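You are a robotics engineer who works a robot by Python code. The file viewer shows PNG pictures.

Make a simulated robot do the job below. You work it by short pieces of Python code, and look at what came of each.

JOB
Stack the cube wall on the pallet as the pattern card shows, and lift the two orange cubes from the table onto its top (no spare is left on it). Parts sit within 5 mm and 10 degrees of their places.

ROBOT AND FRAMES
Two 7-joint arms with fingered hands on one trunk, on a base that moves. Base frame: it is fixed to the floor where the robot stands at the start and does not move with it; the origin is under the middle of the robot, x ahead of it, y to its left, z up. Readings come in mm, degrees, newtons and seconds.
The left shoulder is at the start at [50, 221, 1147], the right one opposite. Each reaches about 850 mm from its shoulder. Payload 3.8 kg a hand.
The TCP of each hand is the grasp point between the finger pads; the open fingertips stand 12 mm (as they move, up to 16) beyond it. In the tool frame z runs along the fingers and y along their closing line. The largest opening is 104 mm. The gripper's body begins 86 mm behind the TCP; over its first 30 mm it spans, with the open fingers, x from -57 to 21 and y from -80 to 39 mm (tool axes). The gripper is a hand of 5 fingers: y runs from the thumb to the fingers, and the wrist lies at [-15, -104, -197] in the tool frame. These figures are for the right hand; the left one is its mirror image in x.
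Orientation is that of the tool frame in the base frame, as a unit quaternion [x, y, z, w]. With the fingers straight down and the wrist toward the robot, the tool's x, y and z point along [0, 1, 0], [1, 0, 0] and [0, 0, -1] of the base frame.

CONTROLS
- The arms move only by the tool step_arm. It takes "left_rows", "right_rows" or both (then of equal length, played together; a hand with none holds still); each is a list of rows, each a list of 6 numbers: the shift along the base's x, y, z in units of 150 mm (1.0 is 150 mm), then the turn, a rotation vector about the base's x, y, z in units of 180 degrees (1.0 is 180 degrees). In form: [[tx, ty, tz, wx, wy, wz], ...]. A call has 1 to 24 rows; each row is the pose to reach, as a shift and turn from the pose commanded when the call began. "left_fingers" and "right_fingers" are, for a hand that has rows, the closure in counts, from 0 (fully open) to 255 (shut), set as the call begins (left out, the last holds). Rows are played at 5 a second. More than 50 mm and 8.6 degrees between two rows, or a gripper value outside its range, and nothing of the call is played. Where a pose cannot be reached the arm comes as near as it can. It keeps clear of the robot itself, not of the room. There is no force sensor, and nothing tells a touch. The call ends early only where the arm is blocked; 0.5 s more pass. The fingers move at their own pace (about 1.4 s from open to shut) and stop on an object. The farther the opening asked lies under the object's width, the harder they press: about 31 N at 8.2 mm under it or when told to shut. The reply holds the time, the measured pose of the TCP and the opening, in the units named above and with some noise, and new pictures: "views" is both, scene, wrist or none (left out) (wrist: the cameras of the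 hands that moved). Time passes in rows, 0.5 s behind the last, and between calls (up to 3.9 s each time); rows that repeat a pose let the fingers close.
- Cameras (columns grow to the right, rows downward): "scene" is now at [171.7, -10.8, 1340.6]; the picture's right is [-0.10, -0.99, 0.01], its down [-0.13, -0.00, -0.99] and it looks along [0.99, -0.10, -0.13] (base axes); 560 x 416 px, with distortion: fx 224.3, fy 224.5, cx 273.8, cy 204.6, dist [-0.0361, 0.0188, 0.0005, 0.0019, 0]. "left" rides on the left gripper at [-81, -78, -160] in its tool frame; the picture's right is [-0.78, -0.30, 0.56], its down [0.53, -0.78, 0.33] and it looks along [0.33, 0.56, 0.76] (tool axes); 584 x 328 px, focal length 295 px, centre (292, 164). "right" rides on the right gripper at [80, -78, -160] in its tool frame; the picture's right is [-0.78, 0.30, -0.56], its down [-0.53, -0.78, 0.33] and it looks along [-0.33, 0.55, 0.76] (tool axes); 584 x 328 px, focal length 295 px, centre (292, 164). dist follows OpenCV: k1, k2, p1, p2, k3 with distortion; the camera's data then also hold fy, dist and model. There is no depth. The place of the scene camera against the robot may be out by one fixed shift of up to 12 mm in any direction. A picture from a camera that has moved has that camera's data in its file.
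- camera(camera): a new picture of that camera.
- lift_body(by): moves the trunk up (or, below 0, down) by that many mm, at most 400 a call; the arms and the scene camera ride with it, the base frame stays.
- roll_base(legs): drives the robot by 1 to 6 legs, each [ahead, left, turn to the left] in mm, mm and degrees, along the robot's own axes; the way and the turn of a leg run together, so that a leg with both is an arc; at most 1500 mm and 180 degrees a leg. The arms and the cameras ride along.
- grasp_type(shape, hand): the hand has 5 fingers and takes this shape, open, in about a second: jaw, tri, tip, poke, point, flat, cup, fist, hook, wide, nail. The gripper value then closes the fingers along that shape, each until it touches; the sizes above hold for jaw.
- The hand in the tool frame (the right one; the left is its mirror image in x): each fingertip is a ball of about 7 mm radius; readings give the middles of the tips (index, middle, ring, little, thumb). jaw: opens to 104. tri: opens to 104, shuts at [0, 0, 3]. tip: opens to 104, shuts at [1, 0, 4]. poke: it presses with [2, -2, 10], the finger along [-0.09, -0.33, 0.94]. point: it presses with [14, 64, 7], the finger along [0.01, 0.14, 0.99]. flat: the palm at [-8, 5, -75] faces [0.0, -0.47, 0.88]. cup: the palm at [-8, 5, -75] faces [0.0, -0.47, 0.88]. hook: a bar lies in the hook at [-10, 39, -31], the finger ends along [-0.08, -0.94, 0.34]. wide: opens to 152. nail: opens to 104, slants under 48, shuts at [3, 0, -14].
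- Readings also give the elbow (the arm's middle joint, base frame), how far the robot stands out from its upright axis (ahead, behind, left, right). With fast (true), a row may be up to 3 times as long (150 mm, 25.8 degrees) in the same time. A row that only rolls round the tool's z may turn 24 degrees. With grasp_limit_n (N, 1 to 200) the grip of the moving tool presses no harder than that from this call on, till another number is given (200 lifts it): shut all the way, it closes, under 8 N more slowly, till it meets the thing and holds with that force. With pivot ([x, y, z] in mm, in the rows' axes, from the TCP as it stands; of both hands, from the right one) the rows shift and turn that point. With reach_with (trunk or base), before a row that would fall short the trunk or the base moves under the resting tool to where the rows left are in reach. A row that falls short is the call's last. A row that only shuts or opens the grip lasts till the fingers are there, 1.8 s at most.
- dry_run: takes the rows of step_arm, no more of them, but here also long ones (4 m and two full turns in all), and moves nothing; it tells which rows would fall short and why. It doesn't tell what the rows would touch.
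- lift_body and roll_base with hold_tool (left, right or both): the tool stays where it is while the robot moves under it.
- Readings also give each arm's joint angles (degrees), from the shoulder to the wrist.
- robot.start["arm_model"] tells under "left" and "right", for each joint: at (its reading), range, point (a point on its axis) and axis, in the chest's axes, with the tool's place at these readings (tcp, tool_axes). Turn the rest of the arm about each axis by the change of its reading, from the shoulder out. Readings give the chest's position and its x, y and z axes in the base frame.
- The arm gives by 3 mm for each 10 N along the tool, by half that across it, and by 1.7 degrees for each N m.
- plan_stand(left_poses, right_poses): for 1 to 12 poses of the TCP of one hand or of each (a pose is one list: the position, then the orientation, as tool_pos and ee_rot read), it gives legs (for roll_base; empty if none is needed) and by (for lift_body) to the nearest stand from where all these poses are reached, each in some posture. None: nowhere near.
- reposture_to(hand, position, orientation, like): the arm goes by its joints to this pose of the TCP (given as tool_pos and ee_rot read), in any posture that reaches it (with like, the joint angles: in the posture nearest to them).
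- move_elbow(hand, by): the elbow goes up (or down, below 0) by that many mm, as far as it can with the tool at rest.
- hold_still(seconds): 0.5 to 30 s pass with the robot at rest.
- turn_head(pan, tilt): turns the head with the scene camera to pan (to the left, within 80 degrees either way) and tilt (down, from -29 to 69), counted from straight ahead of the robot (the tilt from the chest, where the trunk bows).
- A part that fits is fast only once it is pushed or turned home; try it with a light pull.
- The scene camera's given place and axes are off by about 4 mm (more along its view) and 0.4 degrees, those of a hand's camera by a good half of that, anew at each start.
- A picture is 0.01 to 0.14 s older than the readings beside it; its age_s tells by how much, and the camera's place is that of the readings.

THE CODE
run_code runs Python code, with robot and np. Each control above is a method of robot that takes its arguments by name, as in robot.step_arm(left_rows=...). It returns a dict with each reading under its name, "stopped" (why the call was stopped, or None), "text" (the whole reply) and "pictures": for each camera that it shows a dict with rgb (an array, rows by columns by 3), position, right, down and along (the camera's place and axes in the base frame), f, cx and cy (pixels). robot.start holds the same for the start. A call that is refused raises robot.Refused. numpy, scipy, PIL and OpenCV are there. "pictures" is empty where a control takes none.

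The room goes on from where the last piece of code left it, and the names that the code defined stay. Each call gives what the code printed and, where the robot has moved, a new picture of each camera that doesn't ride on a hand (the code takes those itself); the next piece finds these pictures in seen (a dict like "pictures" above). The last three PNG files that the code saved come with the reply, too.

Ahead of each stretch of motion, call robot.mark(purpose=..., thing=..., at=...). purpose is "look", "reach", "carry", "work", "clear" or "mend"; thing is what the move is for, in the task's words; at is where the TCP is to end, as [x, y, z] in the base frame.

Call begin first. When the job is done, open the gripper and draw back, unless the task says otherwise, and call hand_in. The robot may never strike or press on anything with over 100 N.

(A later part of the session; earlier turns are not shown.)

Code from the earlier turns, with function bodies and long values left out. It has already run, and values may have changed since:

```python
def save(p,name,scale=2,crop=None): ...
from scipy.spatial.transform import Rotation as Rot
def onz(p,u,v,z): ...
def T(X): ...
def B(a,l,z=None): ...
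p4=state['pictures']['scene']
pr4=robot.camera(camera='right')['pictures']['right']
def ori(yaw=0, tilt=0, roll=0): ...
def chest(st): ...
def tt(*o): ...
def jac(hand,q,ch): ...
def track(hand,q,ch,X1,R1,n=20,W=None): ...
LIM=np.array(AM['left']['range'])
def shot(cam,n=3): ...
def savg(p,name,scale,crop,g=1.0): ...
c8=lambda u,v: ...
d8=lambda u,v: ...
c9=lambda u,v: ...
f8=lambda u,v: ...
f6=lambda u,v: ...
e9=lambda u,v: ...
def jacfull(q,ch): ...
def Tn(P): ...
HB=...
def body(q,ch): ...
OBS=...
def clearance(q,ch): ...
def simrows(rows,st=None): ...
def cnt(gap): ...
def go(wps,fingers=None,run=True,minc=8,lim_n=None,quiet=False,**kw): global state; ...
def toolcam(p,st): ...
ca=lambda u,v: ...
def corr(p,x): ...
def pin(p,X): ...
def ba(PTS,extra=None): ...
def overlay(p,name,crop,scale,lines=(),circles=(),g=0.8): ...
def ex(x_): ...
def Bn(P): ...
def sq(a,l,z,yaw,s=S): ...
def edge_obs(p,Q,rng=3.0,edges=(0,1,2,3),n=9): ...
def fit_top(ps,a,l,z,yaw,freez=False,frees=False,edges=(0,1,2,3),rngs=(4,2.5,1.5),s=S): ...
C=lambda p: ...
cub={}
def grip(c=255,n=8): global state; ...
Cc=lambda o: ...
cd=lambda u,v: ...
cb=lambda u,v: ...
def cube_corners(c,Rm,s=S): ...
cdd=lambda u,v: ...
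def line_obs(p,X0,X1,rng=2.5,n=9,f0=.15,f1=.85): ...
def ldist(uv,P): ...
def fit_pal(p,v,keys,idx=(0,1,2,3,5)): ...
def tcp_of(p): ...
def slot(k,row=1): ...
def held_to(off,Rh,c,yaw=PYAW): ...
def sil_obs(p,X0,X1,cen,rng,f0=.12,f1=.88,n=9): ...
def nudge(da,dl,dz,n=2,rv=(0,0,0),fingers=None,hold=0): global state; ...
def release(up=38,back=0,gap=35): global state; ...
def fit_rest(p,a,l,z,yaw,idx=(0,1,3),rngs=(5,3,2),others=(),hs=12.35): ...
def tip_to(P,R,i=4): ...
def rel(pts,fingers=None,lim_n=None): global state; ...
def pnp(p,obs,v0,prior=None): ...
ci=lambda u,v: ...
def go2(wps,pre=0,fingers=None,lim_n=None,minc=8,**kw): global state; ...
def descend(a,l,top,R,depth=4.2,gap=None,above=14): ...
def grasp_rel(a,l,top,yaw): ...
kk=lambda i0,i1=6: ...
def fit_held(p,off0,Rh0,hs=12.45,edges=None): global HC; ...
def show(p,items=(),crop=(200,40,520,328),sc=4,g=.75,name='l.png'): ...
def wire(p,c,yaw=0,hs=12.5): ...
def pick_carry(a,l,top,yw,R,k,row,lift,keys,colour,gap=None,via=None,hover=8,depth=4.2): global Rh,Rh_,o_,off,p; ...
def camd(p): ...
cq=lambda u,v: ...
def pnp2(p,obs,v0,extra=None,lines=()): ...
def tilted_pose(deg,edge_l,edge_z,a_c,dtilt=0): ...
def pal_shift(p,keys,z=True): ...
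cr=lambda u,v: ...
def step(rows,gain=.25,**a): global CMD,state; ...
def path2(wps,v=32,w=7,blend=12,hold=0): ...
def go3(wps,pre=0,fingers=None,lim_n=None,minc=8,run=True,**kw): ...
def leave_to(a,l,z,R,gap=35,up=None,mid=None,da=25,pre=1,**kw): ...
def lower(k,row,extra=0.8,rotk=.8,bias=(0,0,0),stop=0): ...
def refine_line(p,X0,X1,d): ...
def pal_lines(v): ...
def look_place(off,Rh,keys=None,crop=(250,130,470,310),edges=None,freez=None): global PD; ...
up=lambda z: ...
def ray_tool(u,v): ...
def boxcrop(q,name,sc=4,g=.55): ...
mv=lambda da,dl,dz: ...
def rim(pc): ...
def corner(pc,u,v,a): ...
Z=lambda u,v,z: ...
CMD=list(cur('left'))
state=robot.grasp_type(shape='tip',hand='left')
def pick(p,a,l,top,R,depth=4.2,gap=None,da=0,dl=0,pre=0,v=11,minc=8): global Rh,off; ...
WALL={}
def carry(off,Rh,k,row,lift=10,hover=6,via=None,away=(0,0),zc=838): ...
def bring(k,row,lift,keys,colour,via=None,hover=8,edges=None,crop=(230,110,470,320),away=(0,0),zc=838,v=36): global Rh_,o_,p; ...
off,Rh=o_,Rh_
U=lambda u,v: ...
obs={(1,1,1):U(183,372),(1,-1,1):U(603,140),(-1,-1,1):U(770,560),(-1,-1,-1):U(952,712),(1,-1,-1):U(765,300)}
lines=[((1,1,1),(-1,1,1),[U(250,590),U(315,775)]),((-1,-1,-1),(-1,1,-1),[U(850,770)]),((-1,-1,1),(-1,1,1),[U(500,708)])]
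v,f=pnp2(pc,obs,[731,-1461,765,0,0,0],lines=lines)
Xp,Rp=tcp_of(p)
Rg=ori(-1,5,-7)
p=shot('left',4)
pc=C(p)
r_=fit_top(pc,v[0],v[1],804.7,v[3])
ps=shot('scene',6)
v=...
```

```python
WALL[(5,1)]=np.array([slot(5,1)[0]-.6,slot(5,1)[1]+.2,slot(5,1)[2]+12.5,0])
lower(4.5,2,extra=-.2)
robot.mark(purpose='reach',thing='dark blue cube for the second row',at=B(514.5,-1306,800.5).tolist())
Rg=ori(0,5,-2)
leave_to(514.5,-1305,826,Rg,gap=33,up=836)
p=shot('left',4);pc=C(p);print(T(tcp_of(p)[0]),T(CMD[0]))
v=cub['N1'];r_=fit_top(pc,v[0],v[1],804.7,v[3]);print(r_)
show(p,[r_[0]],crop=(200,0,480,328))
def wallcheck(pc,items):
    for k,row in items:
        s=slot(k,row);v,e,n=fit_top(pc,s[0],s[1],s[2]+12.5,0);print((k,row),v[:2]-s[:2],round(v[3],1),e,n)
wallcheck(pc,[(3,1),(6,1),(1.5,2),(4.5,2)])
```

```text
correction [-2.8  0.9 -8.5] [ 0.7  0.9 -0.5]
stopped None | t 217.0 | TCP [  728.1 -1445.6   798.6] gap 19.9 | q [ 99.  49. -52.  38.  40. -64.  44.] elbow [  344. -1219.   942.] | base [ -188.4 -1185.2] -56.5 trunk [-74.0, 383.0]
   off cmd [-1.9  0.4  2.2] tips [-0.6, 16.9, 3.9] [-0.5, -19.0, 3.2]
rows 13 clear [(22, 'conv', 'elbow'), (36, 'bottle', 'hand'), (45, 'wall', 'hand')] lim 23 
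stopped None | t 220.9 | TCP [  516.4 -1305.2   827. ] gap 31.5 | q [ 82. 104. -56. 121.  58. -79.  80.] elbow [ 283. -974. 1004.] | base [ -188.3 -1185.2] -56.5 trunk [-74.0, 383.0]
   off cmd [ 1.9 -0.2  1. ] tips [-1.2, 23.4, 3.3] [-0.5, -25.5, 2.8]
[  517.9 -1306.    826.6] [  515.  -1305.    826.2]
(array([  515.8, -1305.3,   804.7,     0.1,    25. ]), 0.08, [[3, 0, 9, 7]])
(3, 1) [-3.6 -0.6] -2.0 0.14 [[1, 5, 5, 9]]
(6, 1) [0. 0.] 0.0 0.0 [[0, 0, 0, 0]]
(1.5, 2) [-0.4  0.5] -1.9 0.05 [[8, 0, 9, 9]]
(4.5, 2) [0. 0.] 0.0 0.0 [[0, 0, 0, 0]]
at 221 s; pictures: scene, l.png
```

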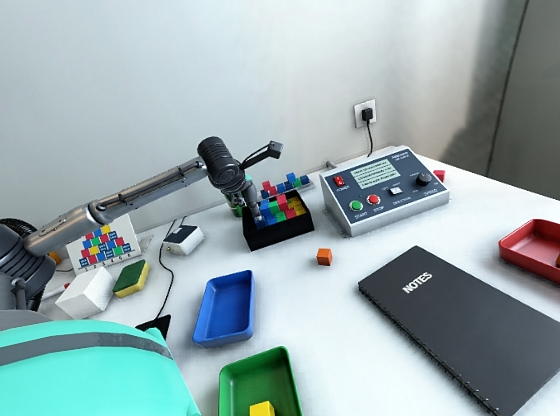

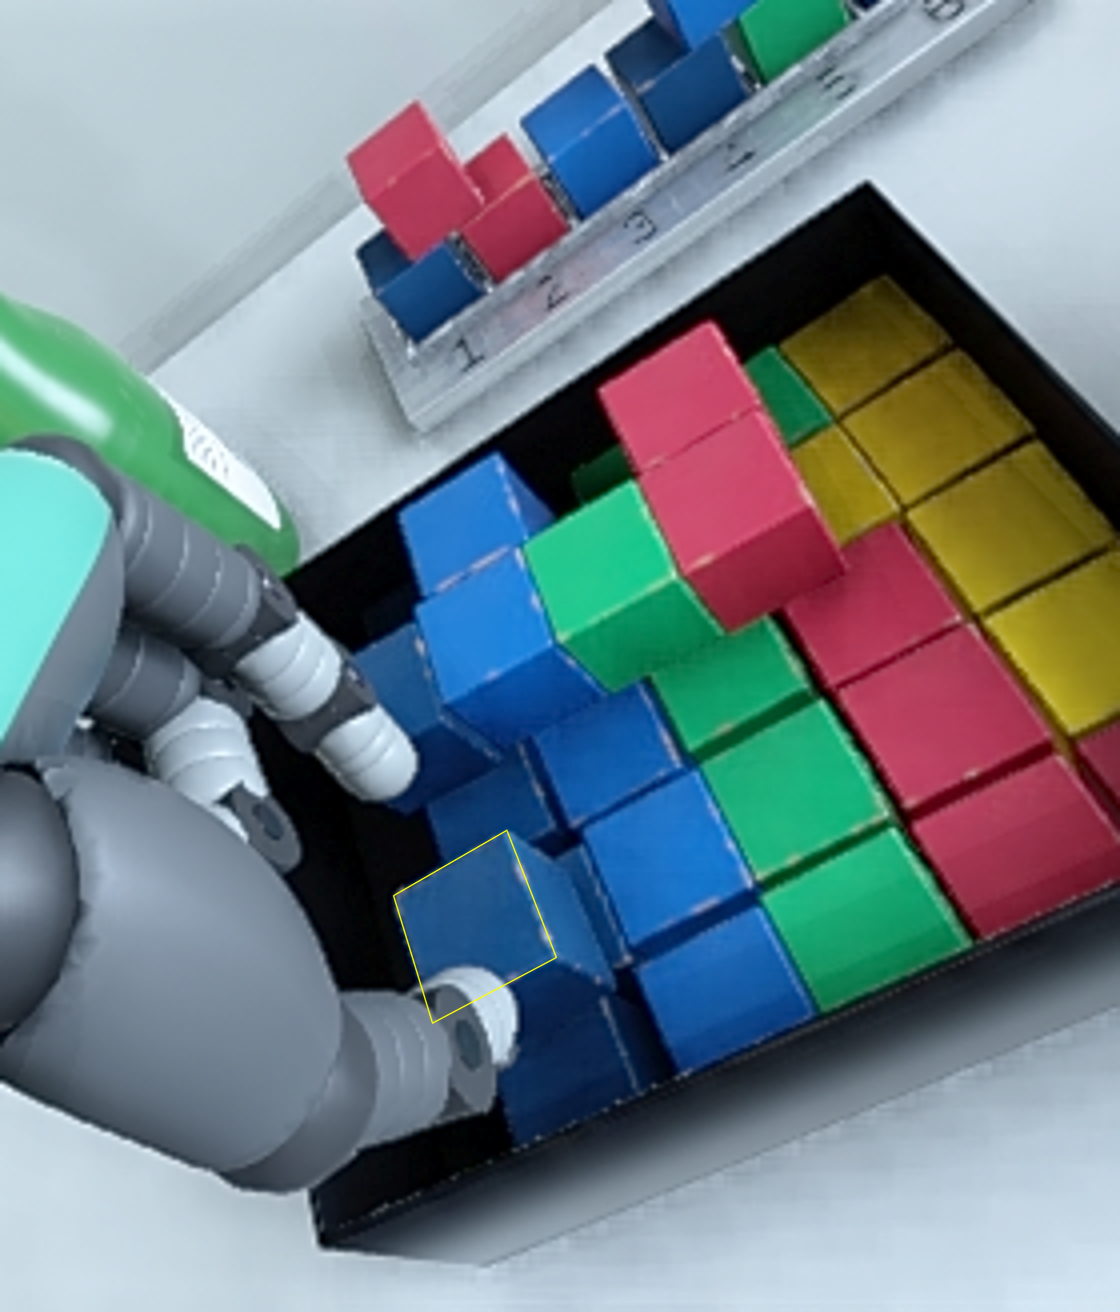

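```python
d=(T(tcp_of(p)[0])-T(CMD[0]))*.6
for k in ['R3','B4','G2','R2','B2']:
    v=cub[k];r=fit_top(pc,v[0]+1.5,v[1],804.7,v[3]);print(k,r);cub[k]=r[0]-np.r_[d[:2],0,0,0]
pick(p,515.8,-1305.3,804.7,ori(0,5,-2),gap=33)
bring(3.5,2,38,[('F',1),('F',2),('F',3),('F',4),('F',5),('R',0)],'dark blue',hover=29)
def wallrel(items):
    for k,row in items:
        s=slot(k,row)+PD;v,e,n=fit_top(C(p),s[0],s[1],s[2]+12.5,0);print((k,row),v[:2]-s[:2],round(v[3],1),e,n)
wallrel([(4.5,2),(6,1)])
```

```text
R3 (array([  592.8, -1382.5,   804.7,    -4. ,    25. ]), 0.14, [[6, 9, 9, 9]])
B4 (array([  596.4, -1332.7,   804.7,    -3.7,    25. ]), 0.11, [[3, 9, 9, 9]])
G2 (array([  568.8, -1354. ,   804.7,    -3.2,    25. ]), 0.24, [[9, 9, 9, 9]])
R2 (array([  566.6, -1379.6,   804.7,    -3.9,    25. ]), 0.14, [[9, 9, 7, 9]])
B2 (array([  570.3, -1328.4,   804.7,    -4.2,    25. ]), 0.26, [[9, 9, 9, 9]])
rows 4 clear [(21, 'box', 'hand'), (61, 'micro', 'elbow'), (77, 'table', 'hand')] lim 22 
stopped None | t 222.1 | TCP [  513.8 -1304.3   801.1] gap 31.5 | q [ 80. 105. -59. 122.  56. -76.  83.] elbow [ 284. -971. 1007.] | base [ -188.3 -1185.2] -56.5 trunk [-74.0, 383.0]
   off cmd [0.  0.4 0.7] tips [-1.2, 23.4, 3.3] [-0.2, -23.5, 3.3]
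rows 14 clear [(17, 'conv', 'elbow'), (20, 'box', 'hand'), (43, 'wall', 'hand')] lim 22 
stopped None | t 226.2 | TCP [  732.5 -1418.3   824.9] gap 21.4 | q [100.  51. -51.  41.  36. -70.  42.] elbow [  348. -1208.   951.] | base [ -188.3 -1185.2] -56.5 trunk [-74.0, 383.0]
   off cmd [ 0.5 -1.4 -0.7] tips [-0.2, 17.2, 4.1] [0.4, -18.0, 3.1]
held off [ 0.5 -0.4  8.4] centre [  733.3 -1418.3   817.5] rot [ 0.3 -0.   1.5] res 0.09 [9, 9, 9, 7, 9]
cam TCP - reply [ 0.5 -0.1  1. ] - cmd [ 0.9 -1.2  0.5]
pallet shift [-0.6  1.1  0.5] 0.22
to go [ -1.6   2.2 -28.9]
(4.5, 2) [-0.3 -0.3] -4.5 0.17 [[0, 0, 7, 8]]
(6, 1) [-0.2  0.6] -0.2 0.15 [[6, 5, 9, 9]]
at 226 s; pictures: scene, l.png
```

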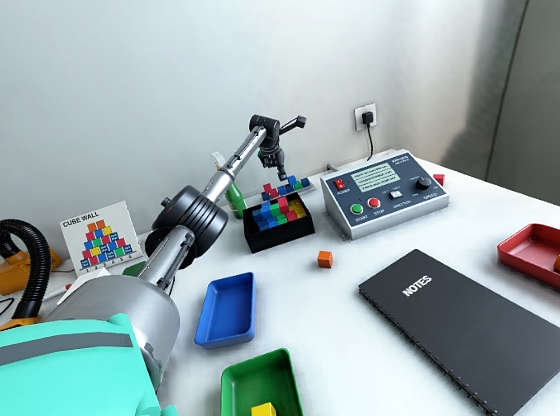

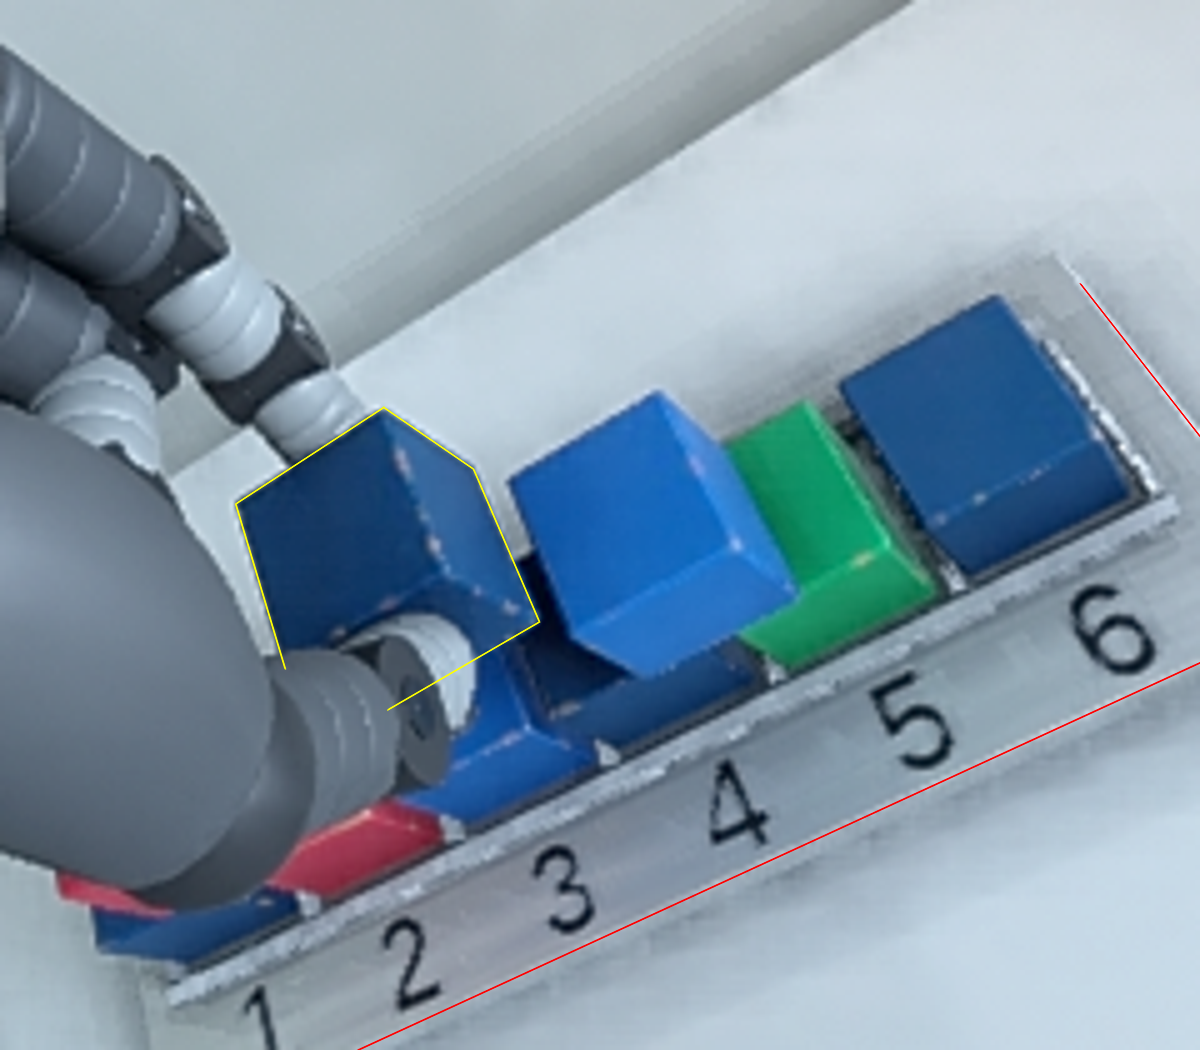

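```python
print(HB)
ch=chest(state);q0=np.array(state['left_joint angles'])
def tryp(X,R,q=None,n=25):
    o=track('left',q0 if q is None else q,ch,X,R,n=n);q_=o[-1][0];Xr,Rm,_,_=jac('left',q_,ch)
    return q_,round(float(np.linalg.norm(Xr-X)),1),clearance(q_,ch)[:2],round(float(min((q_-LIM[:,0]).min(),(LIM[:,1]-q_).min())))
for t,r in [(5,-13),(5,-9),(8,-8),(10,-5),(12,-3),(14,0),(2,-12)]:
    a=tryp(B(592,-1382.4,800.5),ori(-94,t,r));s=slot(5.5,2)
    b=tryp(B(s[0],s[1],s[2]+8.3),ori(0,t,r));c=tryp(B(s[0],s[1],s[2]+40),ori(0,t,r))
    print(t,r,'pick',a[0].round(),a[1:],'\n    place',b[0].round(),b[1:],c[0][3].round(),c[1])
```

```text
[[ -10.  -45. -110.]
 [ -10.  -15. -110.]
 [ -10.  -45.  -80.]
 [ -10.   15.  -80.]
 [ -10.   35.  -55.]
 [ -10.   30.  -35.]
 [ -10.    0.  -40.]
 [  17.  -45. -110.]
 [  17.  -15. -110.]
 [  17.  -45.  -80.]
 [  17.   15.  -80.]
 [  17.   35.  -55.]
 [  17.   30.  -35.]
 [  17.    0.  -40.]
 [  44.  -45. -110.]
 [  44.  -15. -110.]
 [  44.  -45.  -80.]
 [  44.   15.  -80.]
 [  44.   35.  -55.]
 [  44.   30.  -35.]
 [  44.    0.  -40.]]
5 -13 pick [ 92.  59. -36.  34.  97. -95. -61.] (0.0, [(-38, 'head', 'wrist'), (-10, 'neck', 'wrist')], 20) 
    place [ 99.  45. -48.  33.  39. -59.  46.] (0.0, [(42, 'wall', 'hand'), (62, 'table', 'hand')], 31) 32.0 0.0
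5 -9 pick [ 85.  64. -35.  44. 101. -90. -59.] (0.0, [(-33, 'head', 'wrist'), (-2, 'neck', 'wrist')], 25) 
    place [102.  42. -50.  27.  36. -60.  44.] (0.0, [(42, 'wall', 'hand'), (66, 'table', 'hand')], 25) 25.0 0.0
8 -8 pick [ 82.  66. -34.  47. 105. -87. -60.] (0.0, [(-30, 'head', 'wrist'), (-6, 'neck', 'wrist')], 28) 
    place [ 99.  45. -51.  34.  34. -60.  48.] (0.0, [(45, 'wall', 'hand'), (62, 'bins', 'elbow')], 32) 34.0 0.0
10 -5 pick [ 77.  70. -34.  53. 110. -82. -60.] (0.0, [(-21, 'head', 'wrist'), (-2, 'neck', 'wrist')], 33) 
    place [ 99.  44. -53.  35.  31. -61.  50.] (0.0, [(47, 'wall', 'hand'), (62, 'bins', 'elbow')], 33) 35.0 0.0
12 -3 pick [ 73.  73. -34.  56. 114. -77. -61.] (0.0, [(-15, 'head', 'wrist'), (2, 'neck', 'wrist')], 38) 
    place [ 98.  44. -55.  37.  29. -62.  52.] (0.0, [(50, 'wall', 'hand'), (57, 'panelA', 'wrist')], 35) 37.0 0.0
14 0 pick [ 69.  77. -34.  61. 120. -71. -63.] (0.0, [(-5, 'head', 'wrist'), (9, 'neck', 'wrist')], 44) 
    place [ 99.  44. -56.  37.  26. -63.  54.] (0.0, [(49, 'panelA', 'wrist'), (52, 'wall', 'hand')], 35) 37.0 0.0
2 -12 pick [ 92.  59. -37.  36.  95. -95. -59.] (0.0, [(-38, 'head', 'wrist'), (-1, 'neck', 'wrist')], 20) 
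    place [105.  39. -48.  19.  39. -58.  39.] (0.0, [(40, 'wall', 'hand'), (62, 'table', 'hand')], 17) 13.0 0.0
at 226 s; pictures: none, as the robot has not moved
```

```python
print(LIM.T)
for nm,(a,l) in {'R3':(592,-1382.4),'R2':(565,-1379.4),'B4':(595,-1332.5),'B2':(568.6,-1328.3)}.items():
    for t,r in [(5,0),(5,4),(5,8),(5,12),(8,-4)]:
        a_=tryp(B(a,l,800.5),ori(-94,t,r));print(nm,t,r,a_[2][0],end=' | ')
    print()
for k,row in [(5.5,2),(4,3),(2,3),(2.5,4),(3.5,4),(5,3),(4.5,4)]:
    s=slot(k,row)
    for t,r in [(5,12),(5,8),(5,4),(5,0),(8,0),(8,-4),(8,-8)]:
        b=tryp(B(s[0],s[1],s[2]+8.3+30),ori(0,t,r));print((k,row),t,r,'j4',b[0][3].round(),b[1],end=' | ')
    print()
```

```text
[[ -66.  -23. -147.    2. -164. -115. -172.]
 [ 170.  147.  147.  144.  164.  115.  172.]]
R3 5 0 (-7, 'head', 'wrist') | R3 5 4 (5, 'head', 'wrist') | R3 5 8 (18, 'head', 'wrist') | R3 5 12 (18, 'box', 'hand') | R3 8 -4 (-19, 'head', 'wrist') | 
R2 5 0 (18, 'head', 'wrist') | R2 5 4 (20, 'box', 'hand') | R2 5 8 (19, 'box', 'hand') | R2 5 12 (18, 'box', 'hand') | R2 8 -4 (6, 'head', 'wrist') | 
B4 5 0 (0, 'head', 'wrist') | B4 5 4 (11, 'head', 'wrist') | B4 5 8 (19, 'box', 'hand') | B4 5 12 (18, 'box', 'hand') | B4 8 -4 (-3, 'head', 'wrist') | 
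B2 5 0 (21, 'box', 'hand') | B2 5 4 (20, 'box', 'hand') | B2 5 8 (19, 'box', 'hand') | B2 5 12 (18, 'box', 'hand') | B2 8 -4 (18, 'head', 'wrist') | 
(5.5, 2) 5 12 j4 62.0 145.1 | (5.5, 2) 5 8 j4 28.0 31.9 | (5.5, 2) 5 4 j4 -41.0 82.5 | (5.5, 2) 5 0 j4 7.0 10.1 | (5.5, 2) 8 0 j4 13.0 0.5 | (5.5, 2) 8 -4 j4 27.0 0.0 | (5.5, 2) 8 -8 j4 34.0 0.0 | 
(4, 3) 5 12 j4 -32.0 56.0 | (4, 3) 5 8 j4 1.0 5.9 | (4, 3) 5 4 j4 22.0 0.0 | (4, 3) 5 0 j4 30.0 0.0 | (4, 3) 8 0 j4 39.0 0.0 | (4, 3) 8 -4 j4 43.0 0.0 | (4, 3) 8 -8 j4 46.0 0.0 | 
(2, 3) 5 12 j4 37.0 0.0 | (2, 3) 5 8 j4 41.0 0.0 | (2, 3) 5 4 j4 45.0 0.0 | (2, 3) 5 0 j4 48.0 0.0 | (2, 3) 8 0 j4 53.0 0.0 | (2, 3) 8 -4 j4 55.0 0.0 | (2, 3) 8 -8 j4 57.0 0.0 | 
(2.5, 4) 5 12 j4 28.0 0.0 | (2.5, 4) 5 8 j4 34.0 0.0 | (2.5, 4) 5 4 j4 38.0 0.0 | (2.5, 4) 5 0 j4 42.0 0.0 | (2.5, 4) 8 0 j4 48.0 0.0 | (2.5, 4) 8 -4 j4 51.0 0.0 | (2.5, 4) 8 -8 j4 53.0 0.0 | 
(3.5, 4) 5 12 j4 -8.0 14.9 | (3.5, 4) 5 8 j4 12.0 0.0 | (3.5, 4) 5 4 j4 27.0 0.0 | (3.5, 4) 5 0 j4 33.0 0.0 | (3.5, 4) 8 0 j4 41.0 0.0 | (3.5, 4) 8 -4 j4 45.0 0.0 | (3.5, 4) 8 -8 j4 48.0 0.0 | 
(5, 3) 5 12 j4 190.0 895.7 | (5, 3) 5 8 j4 -47.0 90.0 | (5, 3) 5 4 j4 7.0 11.9 | (5, 3) 5 0 j4 8.0 4.8 | (5, 3) 8 0 j4 25.0 0.0 | (5, 3) 8 -4 j4 33.0 0.0 | (5, 3) 8 -8 j4 38.0 0.0 | 
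(4.5, 4) 5 12 j4 -24.0 73.8 | (4.5, 4) 5 8 j4 8.0 14.3 | (4.5, 4) 5 4 j4 34.0 22.4 | (4.5, 4) 5 0 j4 16.0 1.2 | (4.5, 4) 8 0 j4 30.0 0.0 | (4.5, 4) 8 -4 j4 36.0 0.0 | (4.5, 4) 8 -8 j4 40.0 0.0 |
at 226 s; pictures: none, as the robot has not moved
```

```python
def around(q,X,name,r=40,sc=8,g=.8,lines=()):
    uv=pin(q,[X])[0];c=(int(uv[0]-r),int(uv[1]-r*.75),int(uv[0]+r),int(uv[1]+r*.75));overlay(q,name,c,sc,lines,g=g);return c
Y2=B(181,-1752,760)
for k in ['p3','p4','p5','p6','p7','p8','p9','pl4','pr4','pl6','pr6','pl7','pl8','pr3']:
    q=globals()[k];uv=pin(q,[Y2])[0];print(k,uv.round(),round(float((Y2-q['position'])@np.array(q['along']))),end=' | ')
```

```text
p3 [519. 249.] 847 | p4 [378. 237.] 702 | p5 [435.  68.] 569 | p6 [1028. -465.] 122 | p7 [ 175. -255.] 272 | p8 [ 276. -191.] 273 | p9 [581. 259.] 331 | pl4 [1040.  -37.] 216 | pr4 [237. 191.] 468 | pl6 [3582.  -22.] 48 | pr6 [455. -28.] 363 | pl7 [2795.   17.] 61 | pl8 [-5340.  -562.] -29 | pr3 [475. 322.] 705 |
at 226 s; pictures: none, as the robot has not moved
```

```python
print(around(pr4,Y2,'a.png',r=70,sc=7)); print(around(p4,Y2,'b.png',r=45,sc=11))
ps=shot('scene',6);save(ps,'c.png',10,(480,205,560,295))
```

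```text
(166, 138, 306, 243)
(332, 203, 422, 270)
at 226 s; pictures: a.png, b.png, c.png
```

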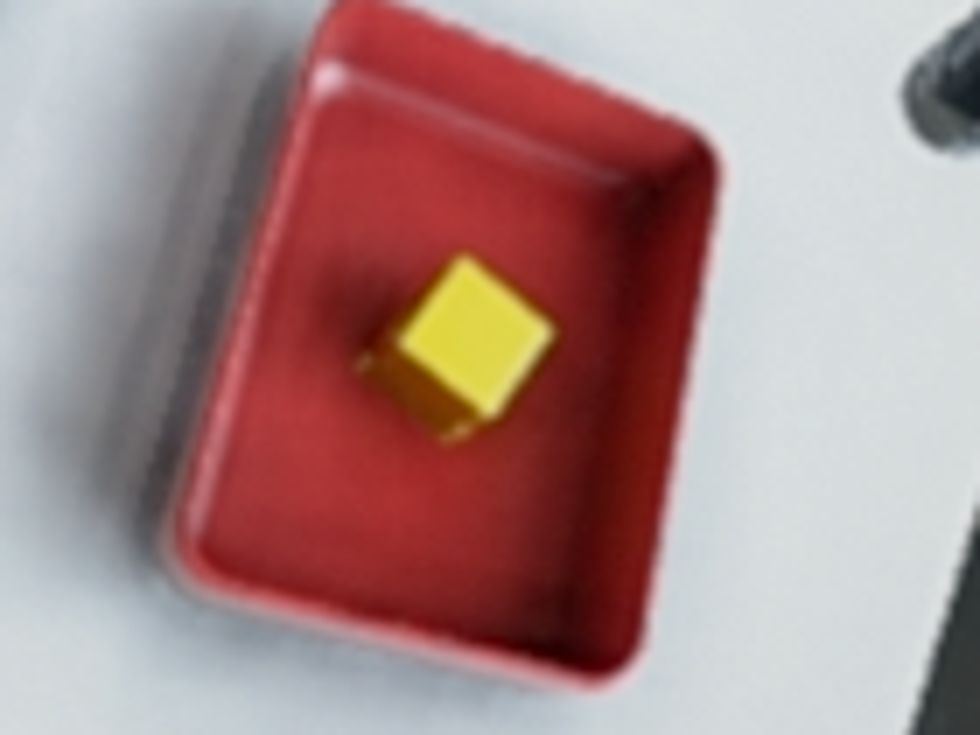

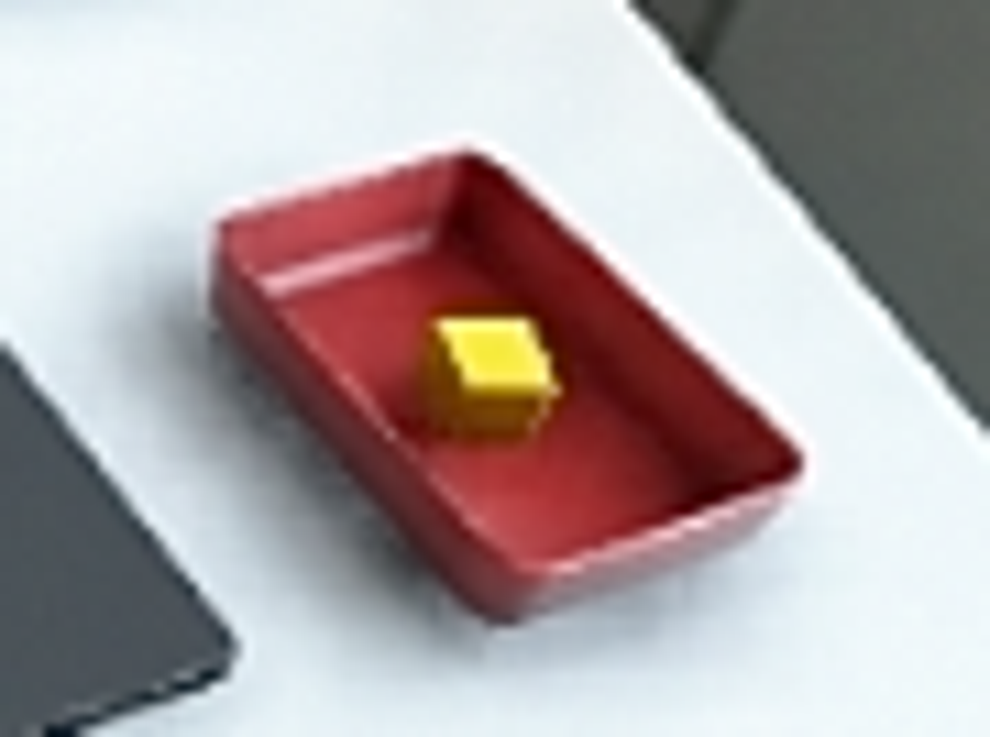

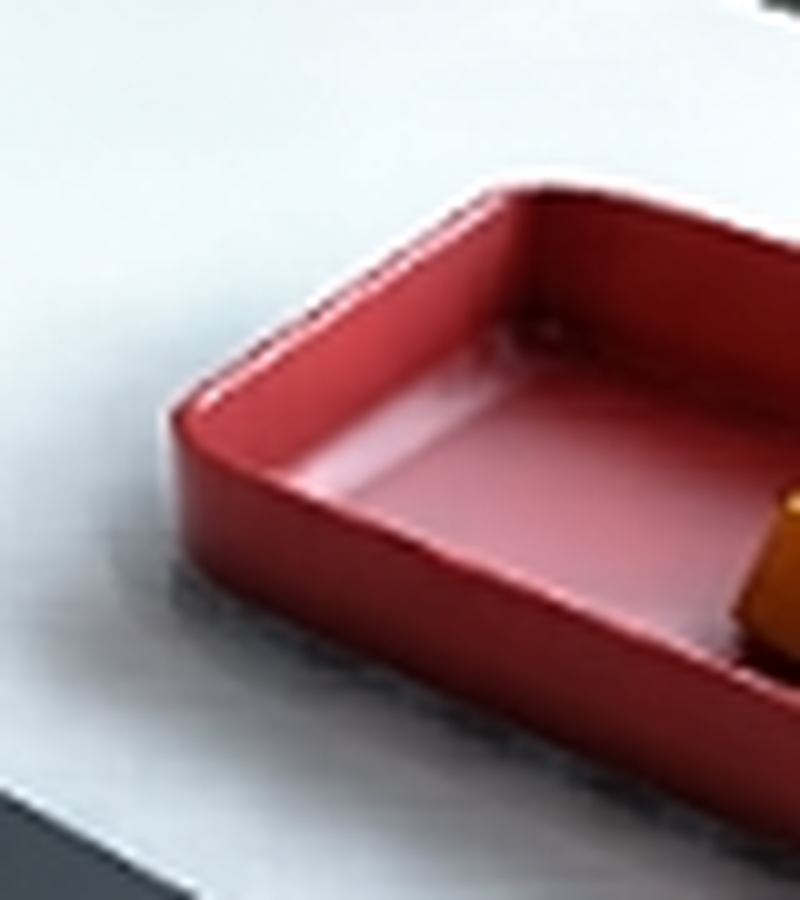

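```python
cs=[T(onz(pr4,166+u/7-.5,138+v/7-.5,772)) for u,v in[(465,253),(556,333),(490,420),(397,342)]];print(np.round(cs,1),np.mean(cs,0))
for i in range(4): e=cs[(i+1)%4]-cs[i];print(round(np.linalg.norm(e),1),round(np.degrees(np.arctan2(e[1],e[0])),1))
print(tt((pr4,166+477/7-.5,138+337/7-.5),(p4,332+493/11-.5,203+352/11-.5)))
for (u,v),(u2,v2) in zip([(345,-10),(722,150),(628,690),(170,560)],[(215,222),(470,148),(805,465),(520,580)]):
    print('bin corner',tt((pr4,166+u/7-.5,138+v/7-.5),(p4,332+u2/11-.5,203+v2/11-.5)))
```

```text
[[  196.4 -1729.7   772. ]
 [  191.3 -1756.4   772. ]
 [  165.  -1751.3   772. ]
 [  169.6 -1725.4   772. ]] [  180.6 -1740.7   772. ]
27.2 -100.8
26.9 169.0
26.3 79.9
27.2 -9.1
(array([  176.3, -1739.3,   778.6]), [0.9, 0.9])
bin corner (array([  227.4, -1677. ,   786.4]), [0.5, 0.5])
bin corner (array([  252.7, -1771.8,   780.7]), [0.5, 0.5])
bin corner (array([  123.2, -1800.4,   782.9]), [0.0, 0.0])
bin corner (array([  100.8, -1705.4,   781.5]), [2.2, 2.2])
at 226 s; pictures: none, as the robot has not moved
```

```python
OBS['redbin']=(100,255,-1802,-1675,746,784)
lower(3.5,2,extra=-.2)
robot.mark(purpose='reach',thing='yellow cube in the red bin',at=B(178,-1740,770).tolist())
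X,R=CMD;a0,l0,z0=T(X);Rg=ori(-100,5,0)
wp=[(B(a0,l0,z0+18),R,16),(B(a0-8,l0,838),R),(B(500,-1405,850),ori(-25,5,0),46),(B(330,-1520,850),ori(-62,5,0),46),(B(186,-1728,818),Rg,46),(B(178,-1739,800),Rg,18)]
go3(wp,pre=1,fingers=cnt(38),blend=40,w=8)
p=shot('left',4);pc=C(p);print(T(tcp_of(p)[0]),T(CMD[0]))
r_=fit_top(pc,178,-1740,774,-10,rngs=(7,4,2));print(r_);print(fit_top(pc,*r_[0][:4],freez=True))
show(p,[r_[0]],crop=(200,60,480,328))
```

```text
correction [ -1.6   2.2 -28.9] [-0.2  0.  -1.4]
stopped None | t 227.4 | TCP [  729.7 -1415.1   798.1] gap 21.6 | q [ 95.  54. -50.  44.  38. -67.  43.] elbow [  347. -1192.   933.] | base [ -188.3 -1185.2] -56.5 trunk [-74.0, 383.0]
   off cmd [-0.8 -0.1  1.4] tips [-0.2, 18.2, 3.9] [1.0, -18.3, 2.9]
rows 21 clear [(1, 'conv', 'elbow'), (12, 'bins', 'elbow'), (41, 'redbin', 'hand')] lim 20 
Traceback (most recent call last):
  File "code135", line 7, in <module>
    go3(wp,pre=1,fingers=cnt(38),blend=40,w=8)
    ~~~^^^^^^^^^^^^^^^^^^^^^^^^^^^^^^^^^^^^^^^
  File "code81", line 43, in go3
    if w[0][0]<minc: raise RuntimeError('clearance')
                     ^^^^^^^^^^^^^^^^^^^^^^^^^^^^^^^
RuntimeError: clearance
at 227 s; pictures: scene
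```

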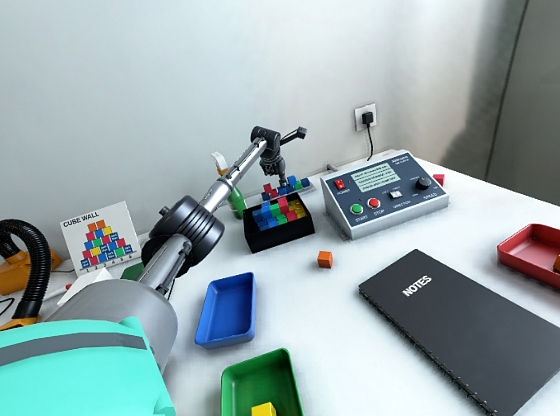

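```python
def trace(wp,q=None,ch=None,show_=True,**kw):
    rows=path2(wp,**kw);ch=chest(state) if ch is None else ch;q=np.array(state['left_joint angles']) if q is None else q
    X0,Rm,_,_=jac('left',q,ch);Rr=Rot.from_matrix(Rm);out=[]
    for r in rows:
        o=track('left',q,ch,X0+np.array(r[:3])*150,Rot.from_rotvec(np.array(r[3:])*np.pi)*Rr,n=1);q=o[-1][0];out.append((T(X0+np.array(r[:3])*150).round(),q.round(),o[-1][1].round(),clearance(q,ch)[0]))
    if show_:
        for x in out[::2]+out[-1:]: print(*x)
    else: print(len(rows),min(x[3] for x in out),out[-1][1:])
    return out
_=trace(wp,blend=40,w=8)
for zz,y1,y2 in [(850,-45,-85),(880,-25,-62),(880,-45,-85),(900,-50,-90)]:
    wp2=[(B(a0,l0,z0+18),R,16),(B(a0-8,l0,838),R),(B(500,-1430,zz),ori(y1,5,0),46),(B(330,-1560,zz),ori(y2,5,0),46),(B(186,-1728,818),Rg,46),(B(178,-1739,800),Rg,18)]
    _=trace(wp2,blend=40,w=8,show_=False)
```

```text
[  729. -1414.   808.] [ 96.  53. -50.  44.  38. -68.  43.] [  348. -1194.   939.] (44, 'wall', 'hand')
[  693. -1413.   842.] [ 93.  61. -48.  61.  41. -76.  45.] [  350. -1156.   939.] (27, 'conv', 'elbow')
[  605. -1409.   847.] [ 83.  75. -46.  89.  50. -79.  52.] [  341. -1082.   944.] (24, 'conv', 'elbow')
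[  516. -1407.   851.] [ 79.  86. -45. 110.  58. -78.  56.] [  325. -1035.   967.] (47, 'conv', 'elbow')
[  441. -1444.   852.] [ 79.  86. -45. 120.  61. -76.  53.] [  327. -1038.   966.] (46, 'conv', 'elbow')
[  369. -1492.   852.] [ 81.  78. -44. 124.  63. -77.  47.] [  338. -1071.   947.] (27, 'conv', 'elbow')
[  307. -1552.   847.] [ 83.  64. -47. 121.  62. -78.  39.] [  346. -1133.   920.] (1, 'conv', 'elbow')
[  256. -1625.   836.] [ 87.  49. -52. 111.  60. -76.  29.] [  338. -1209.   899.] (22, 'bins', 'elbow')
[  206. -1698.   825.] [ 90.  34. -56.  97.  63. -72.  16.] [  313. -1281.   894.] (17, 'bins', 'elbow')
[  179. -1735.   807.] [ 91.  27. -58.  88.  63. -69.   9.] [  292. -1315.   890.] (14, 'bins', 'elbow')
[  177. -1738.   802.] [ 91.  26. -59.  87.  63. -68.   9.] [  290. -1317.   889.] (12, 'bins', 'elbow')
20 (2, 'conv', 'elbow') (array([ 91.,  26., -59.,  87.,  63., -68.,   9.]), array([  290., -1317.,   890.]), (13, 'bins', 'elbow'))
19 (13, 'bins', 'elbow') (array([ 91.,  26., -59.,  87.,  63., -68.,   9.]), array([  290., -1317.,   889.]), (13, 'bins', 'elbow'))
20 (10, 'conv', 'elbow') (array([ 91.,  26., -59.,  87.,  63., -68.,   9.]), array([  290., -1317.,   890.]), (14, 'bins', 'elbow'))
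21 (14, 'bins', 'elbow') (array([ 91.,  26., -59.,  87.,  63., -68.,  10.]), array([  291., -1317.,   891.]), (14, 'bins', 'elbow'))
at 227 s; pictures: none, as the robot has not moved
```

```python
wp2=[(B(a0,l0,z0+18),R,16),(B(a0-8,l0,840),R),(B(500,-1430,905),ori(-42,5,0),47),(B(330,-1560,905),ori(-82,5,0),47),(B(186,-1728,822),Rg,47),(B(178,-1739,800),Rg,18)]
go3(wp2,pre=1,fingers=cnt(38),blend=45,w=8.3)
p=shot('left',4);pc=C(p);print(T(tcp_of(p)[0]),T(CMD[0]))
r_=fit_top(pc,178,-1740,774,-10,rngs=(7,4,2));print(r_);print(fit_top(pc,*r_[0][:4],freez=True))
show(p,[r_[0]],crop=(200,60,480,328))
ps=shot('scene',4); save(ps,'s0.png',10,(245,160,335,230))
```

```text
rows 21 clear [(13, 'bins', 'elbow'), (18, 'conv', 'elbow'), (41, 'redbin', 'hand')] lim 33 
stopped None | t 233.2 | TCP [  178.3 -1738.6   798. ] gap 37.1 | q [ 93.  27. -62.  88.  64. -67.  10.] elbow [  295. -1318.   895.] | base [ -188.3 -1185.1] -56.5 trunk [-74.0, 383.0]
   off cmd [ 0.3  0.4 -2. ] tips [0.2, 25.0, 3.5] [-0.4, -27.4, 3.2]
[  178.3 -1739.4   799.2] [  178.1 -1738.9   799.5]
(array([  181. , -1739.5,   774. ,    -8.5,    25. ]), 0.09, [[9, 9, 7, 5]])
(array([  180.8, -1739.2,   774.5,    -8.5,    25. ]), 0.07, [[9, 9, 7, 5]])
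at 233 s; pictures: scene, l.png, s0.png
```

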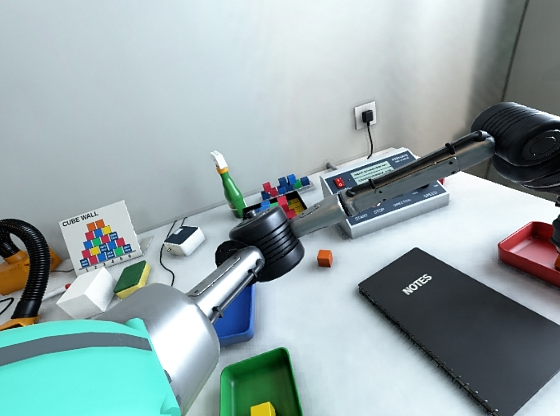

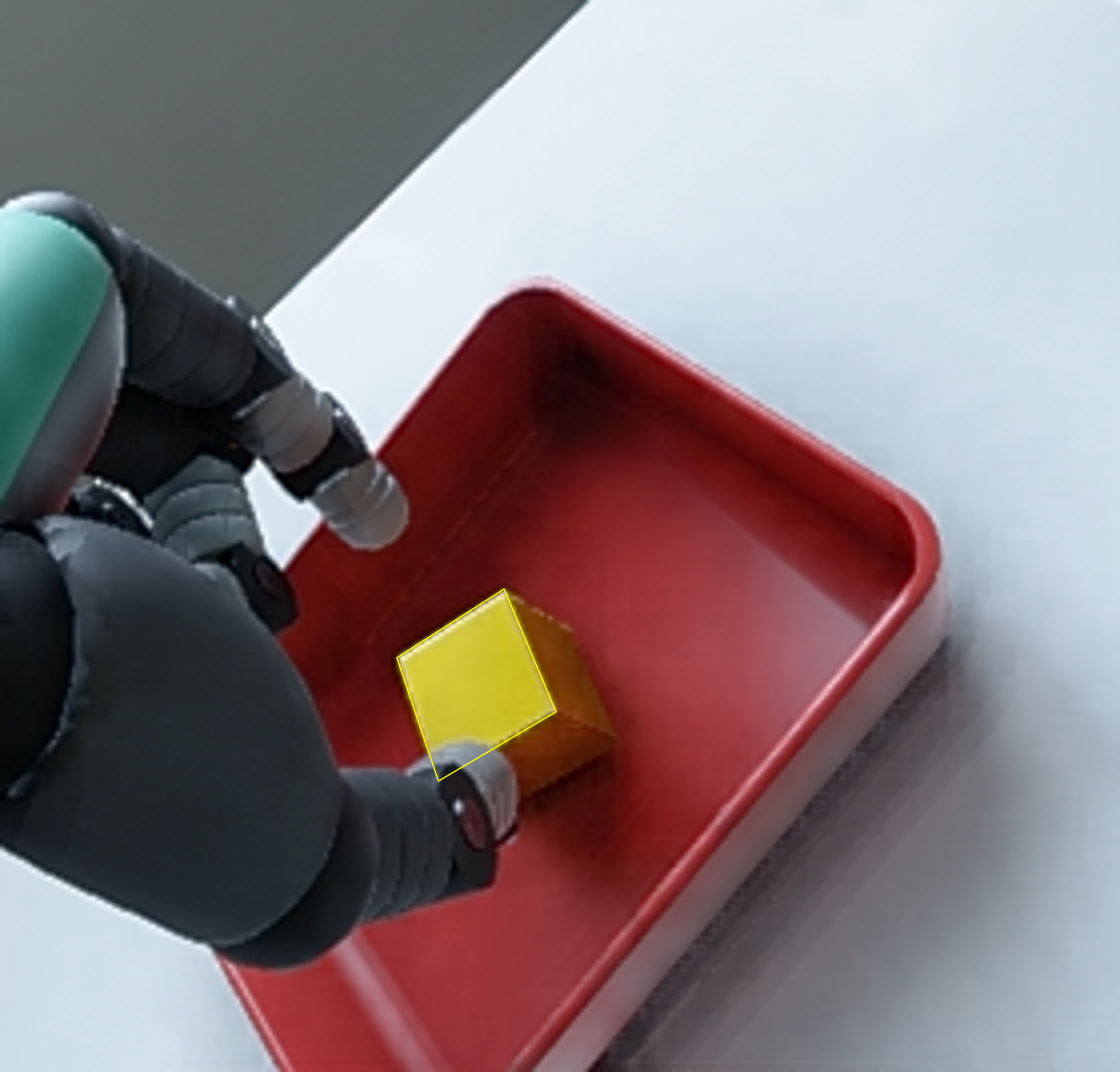

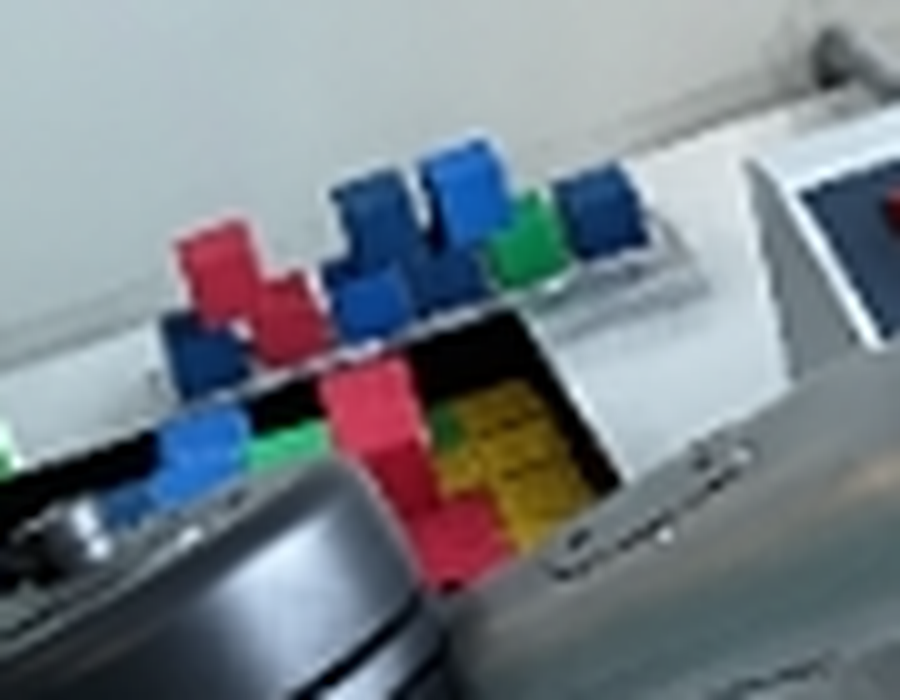

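```python
pick(p,180.9,-1739.4,774.2,ori(-98.5,5,0),gap=None,minc=5)
X,R=CMD;a,l,z=T(X);Xt,Rt=held_to(off,Rh,slot(2.5,2));at,lt,zt=T(Xt)
wp=[(B(a+1,l+1,z+45),R,22),(B(330,-1560,905),ori(-80,5,0),47),(B(500,-1430,905),ori(-40,5,0),47),(B(690,lt-2,848),Rt,44),(B(at,lt,zt+40),Rt,26),(B(at,lt,zt+29),Rt,13)]
go3(wp,pre=2,fingers=255,lim_n=9,blend=40,w=8.3,run=False)
```

```text
rows 4 clear [(6, 'bins', 'elbow'), (9, 'redbin', 'hand'), (47, 'table', 'hand')] lim 49 
stopped None | t 234.5 | TCP [  179.4 -1738.9   769.5] gap 37.1 | q [ 90.  28. -63.  88.  62. -64.  12.] elbow [  294. -1312.   882.] | base [ -188.3 -1185.1] -56.5 trunk [-74.0, 383.0]
   off cmd [-1.5 -0.1 -0.6] tips [0.2, 25.0, 3.5] [-0.4, -27.4, 3.2]
rows 23 clear [(5, 'bins', 'elbow'), (8, 'redbin', 'hand'), (22, 'conv', 'elbow')] lim 32 [ 97.  57. -50.  48.  38. -72.  42.]
at 235 s; pictures: scene
```

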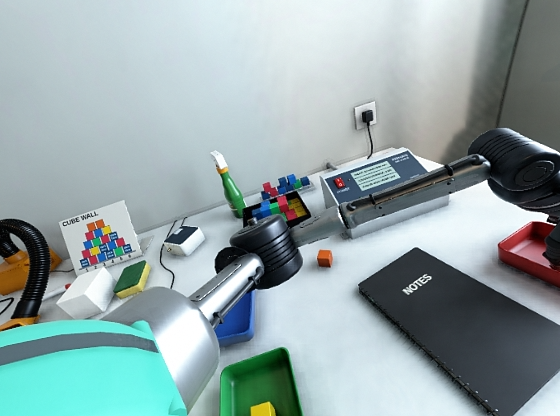

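```python
robot.mark(purpose='carry',thing='yellow cube to its place in the wall',at=Xt.tolist())
go3(wp,pre=2,fingers=255,lim_n=9,blend=40,w=8.3,minc=4)
p,o_,Rh_=look_place(off,Rh,[('F',1),('F',2),('F',3),('F',4),('F',5),('R',0)],crop=(230,110,490,320));print('to go',slot(2.5,2)+PD-HC[0])
wallrel([(3.5,2),(4.5,2),(6,1),(1.5,2)])
```

```text
rows 23 clear [(5, 'bins', 'elbow'), (8, 'redbin', 'hand'), (22, 'conv', 'elbow')] lim 32 
stopped None | t 240.5 | TCP [  732.3 -1386.8   824. ] gap 24.0 | q [ 98.  56. -50.  46.  37. -72.  41.] elbow [  354. -1184.   945.] | base [ -188.3 -1185.2] -56.5 trunk [-74.0, 383.0]
   off cmd [ 0.2  0.7 -1.3] tips [-0.9, 15.9, 2.6] [-0.7, -20.0, 3.3]
held off [ 2.5 -0.8 12.6] centre [  733.8 -1384.7   811.8] rot [-2.3  0.3 -1. ] res 0.19 [9, 9, 9, 9, 9]
cam TCP - reply [ 1.3 -0.5  0.4] - cmd [ 1.4  0.  -0.5]
pallet shift [-0.4  0.3 -0. ] 0.2
to go [ -1.8  -2.1 -23.7]
(3.5, 2) [0.1 1.5] 3.9 0.1 [[0, 1, 5, 3]]
(4.5, 2) [-0.3  0.5] -0.2 0.17 [[0, 3, 9, 9]]
(6, 1) [-0.1  0.7] 0.4 0.05 [[0, 0, 9, 9]]
(1.5, 2) [2.5 4. ] 25.7 0.0 [[1, 0, 0, 0]]
at 240 s; pictures: scene, l.png
```

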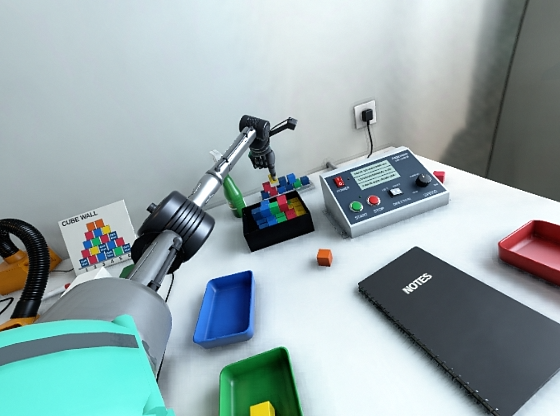

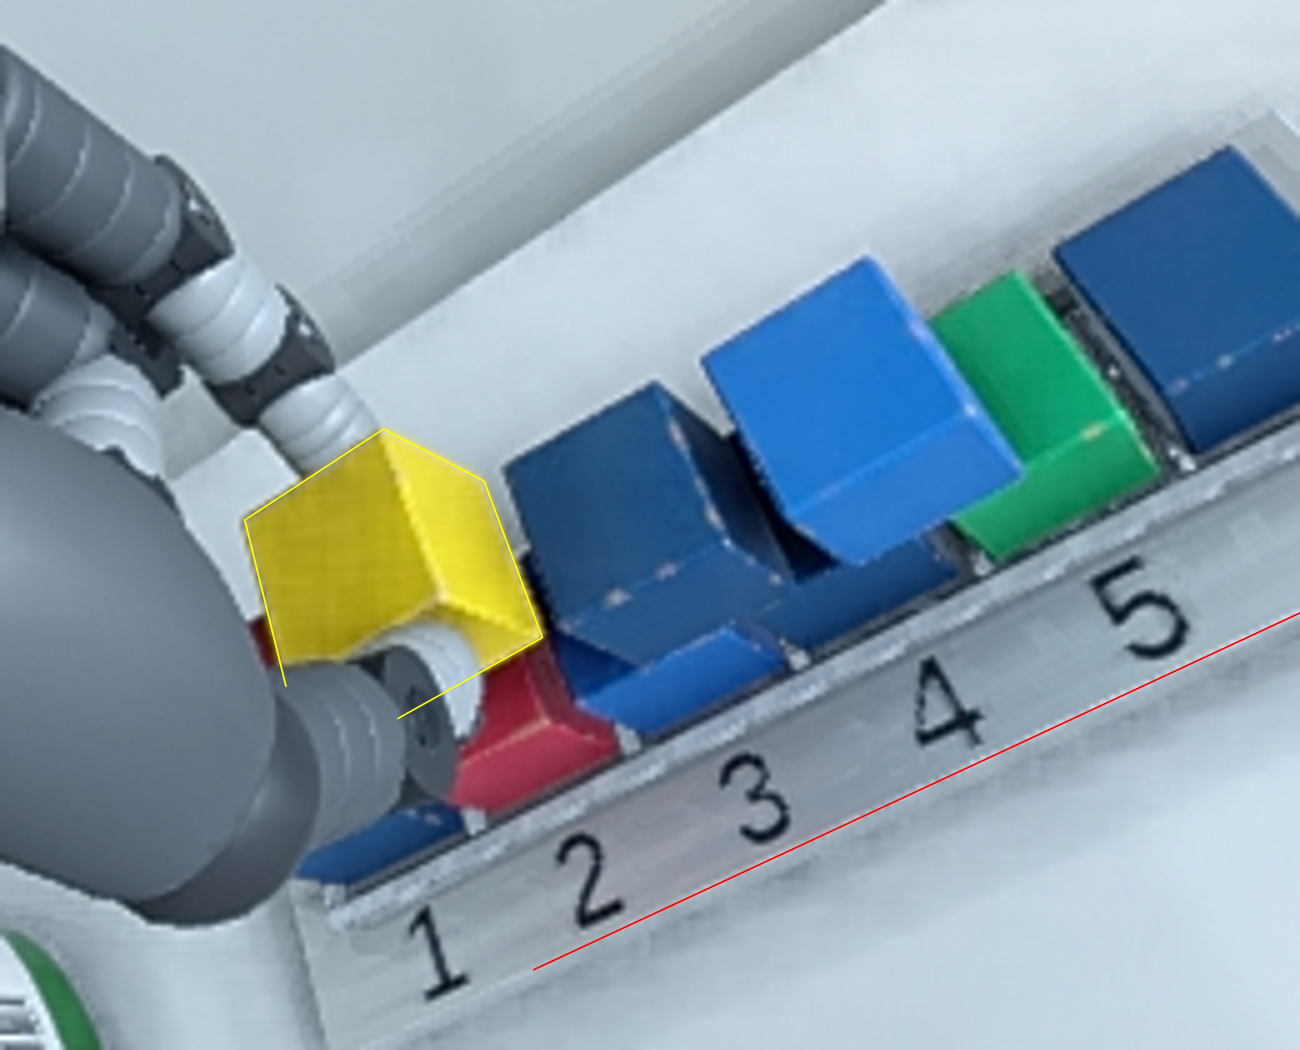

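```python
lower(2.5,2,extra=-.2,bias=(0,.4,0))
robot.mark(purpose='reach',thing='green cube for the third row',at=B(567.1,-1354,800.5).tolist())
Rg=ori(-3.2,5,0)
leave_to(567.1,-1353,826,Rg,gap=33,up=836)
p=shot('left',4);pc=C(p);print(T(tcp_of(p)[0]),T(CMD[0]))
v=cub['G2'];r_=fit_top(pc,v[0],v[1],804.7,v[3]);print(r_)
r2=[fit_top(pc,*cub[k][:2],804.7,cub[k][3]) for k in('R2','R3')];print(r2)
show(p,[r_[0]]+[r[0] for r in r2],crop=(200,0,480,328))
wallcheck(pc,[(6,1),(1.5,2),(2.5,2),(3.5,2),(4.5,2)])
```

```text
correction [ -1.8  -1.7 -23.7] [ 1.8 -0.3  0.6]
stopped None | t 241.7 | TCP [  729.5 -1389.5   801.5] gap 24.0 | q [ 96.  56. -51.  48.  36. -72.  44.] elbow [  352. -1182.   935.] | base [ -188.3 -1185.2] -56.5 trunk [-74.0, 383.0]
   off cmd [-0.8 -0.1  0.2] tips [-0.9, 15.9, 2.6] [-0.7, -20.0, 3.3]
rows 10 clear [(17, 'conv', 'elbow'), (38, 'bottle', 'hand'), (45, 'wall', 'hand')] lim 32 
stopped None | t 245.1 | TCP [  566.3 -1351.9   827.2] gap 33.9 | q [ 82.  89. -52. 105.  52. -83.  70.] elbow [  322. -1030.   966.] | base [ -188.3 -1185.2] -56.5 trunk [-74.0, 383.0]
   off cmd [-0.8  1.1  1.2] tips [-1.3, 23.1, 4.0] [0.3, -24.0, 2.7]
[  567.4 -1352.6   827.5] [  566.9 -1352.7   826.3]
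(array([  569.6, -1353.8,   804.7,    -3.7,    25. ]), 0.15, [[6, 9, 9, 8]])
[(array([  567.2, -1379.5,   804.7,    -3.5,    25. ]), 0.1, [[8, 3, 9, 9]]), (array([  593.4, -1382.1,   804.7,    -3.7,    25. ]), 0.13, [[9, 6, 9, 9]])]
(6, 1) [-1.7  0.8] 0.2 0.13 [[9, 0, 9, 9]]
(1.5, 2) [1.2 0.9] -0.3 0.11 [[9, 9, 9, 9]]
(2.5, 2) [-1.2  0.6] -0.4 0.11 [[7, 9, 9, 9]]
(3.5, 2) [-0.   4.1] 5.1 0.14 [[9, 1, 4, 9]]
(4.5, 2) [-0.4  0.2] 0.6 0.14 [[6, 4, 9, 9]]
at 245 s; pictures: scene, l.png
```

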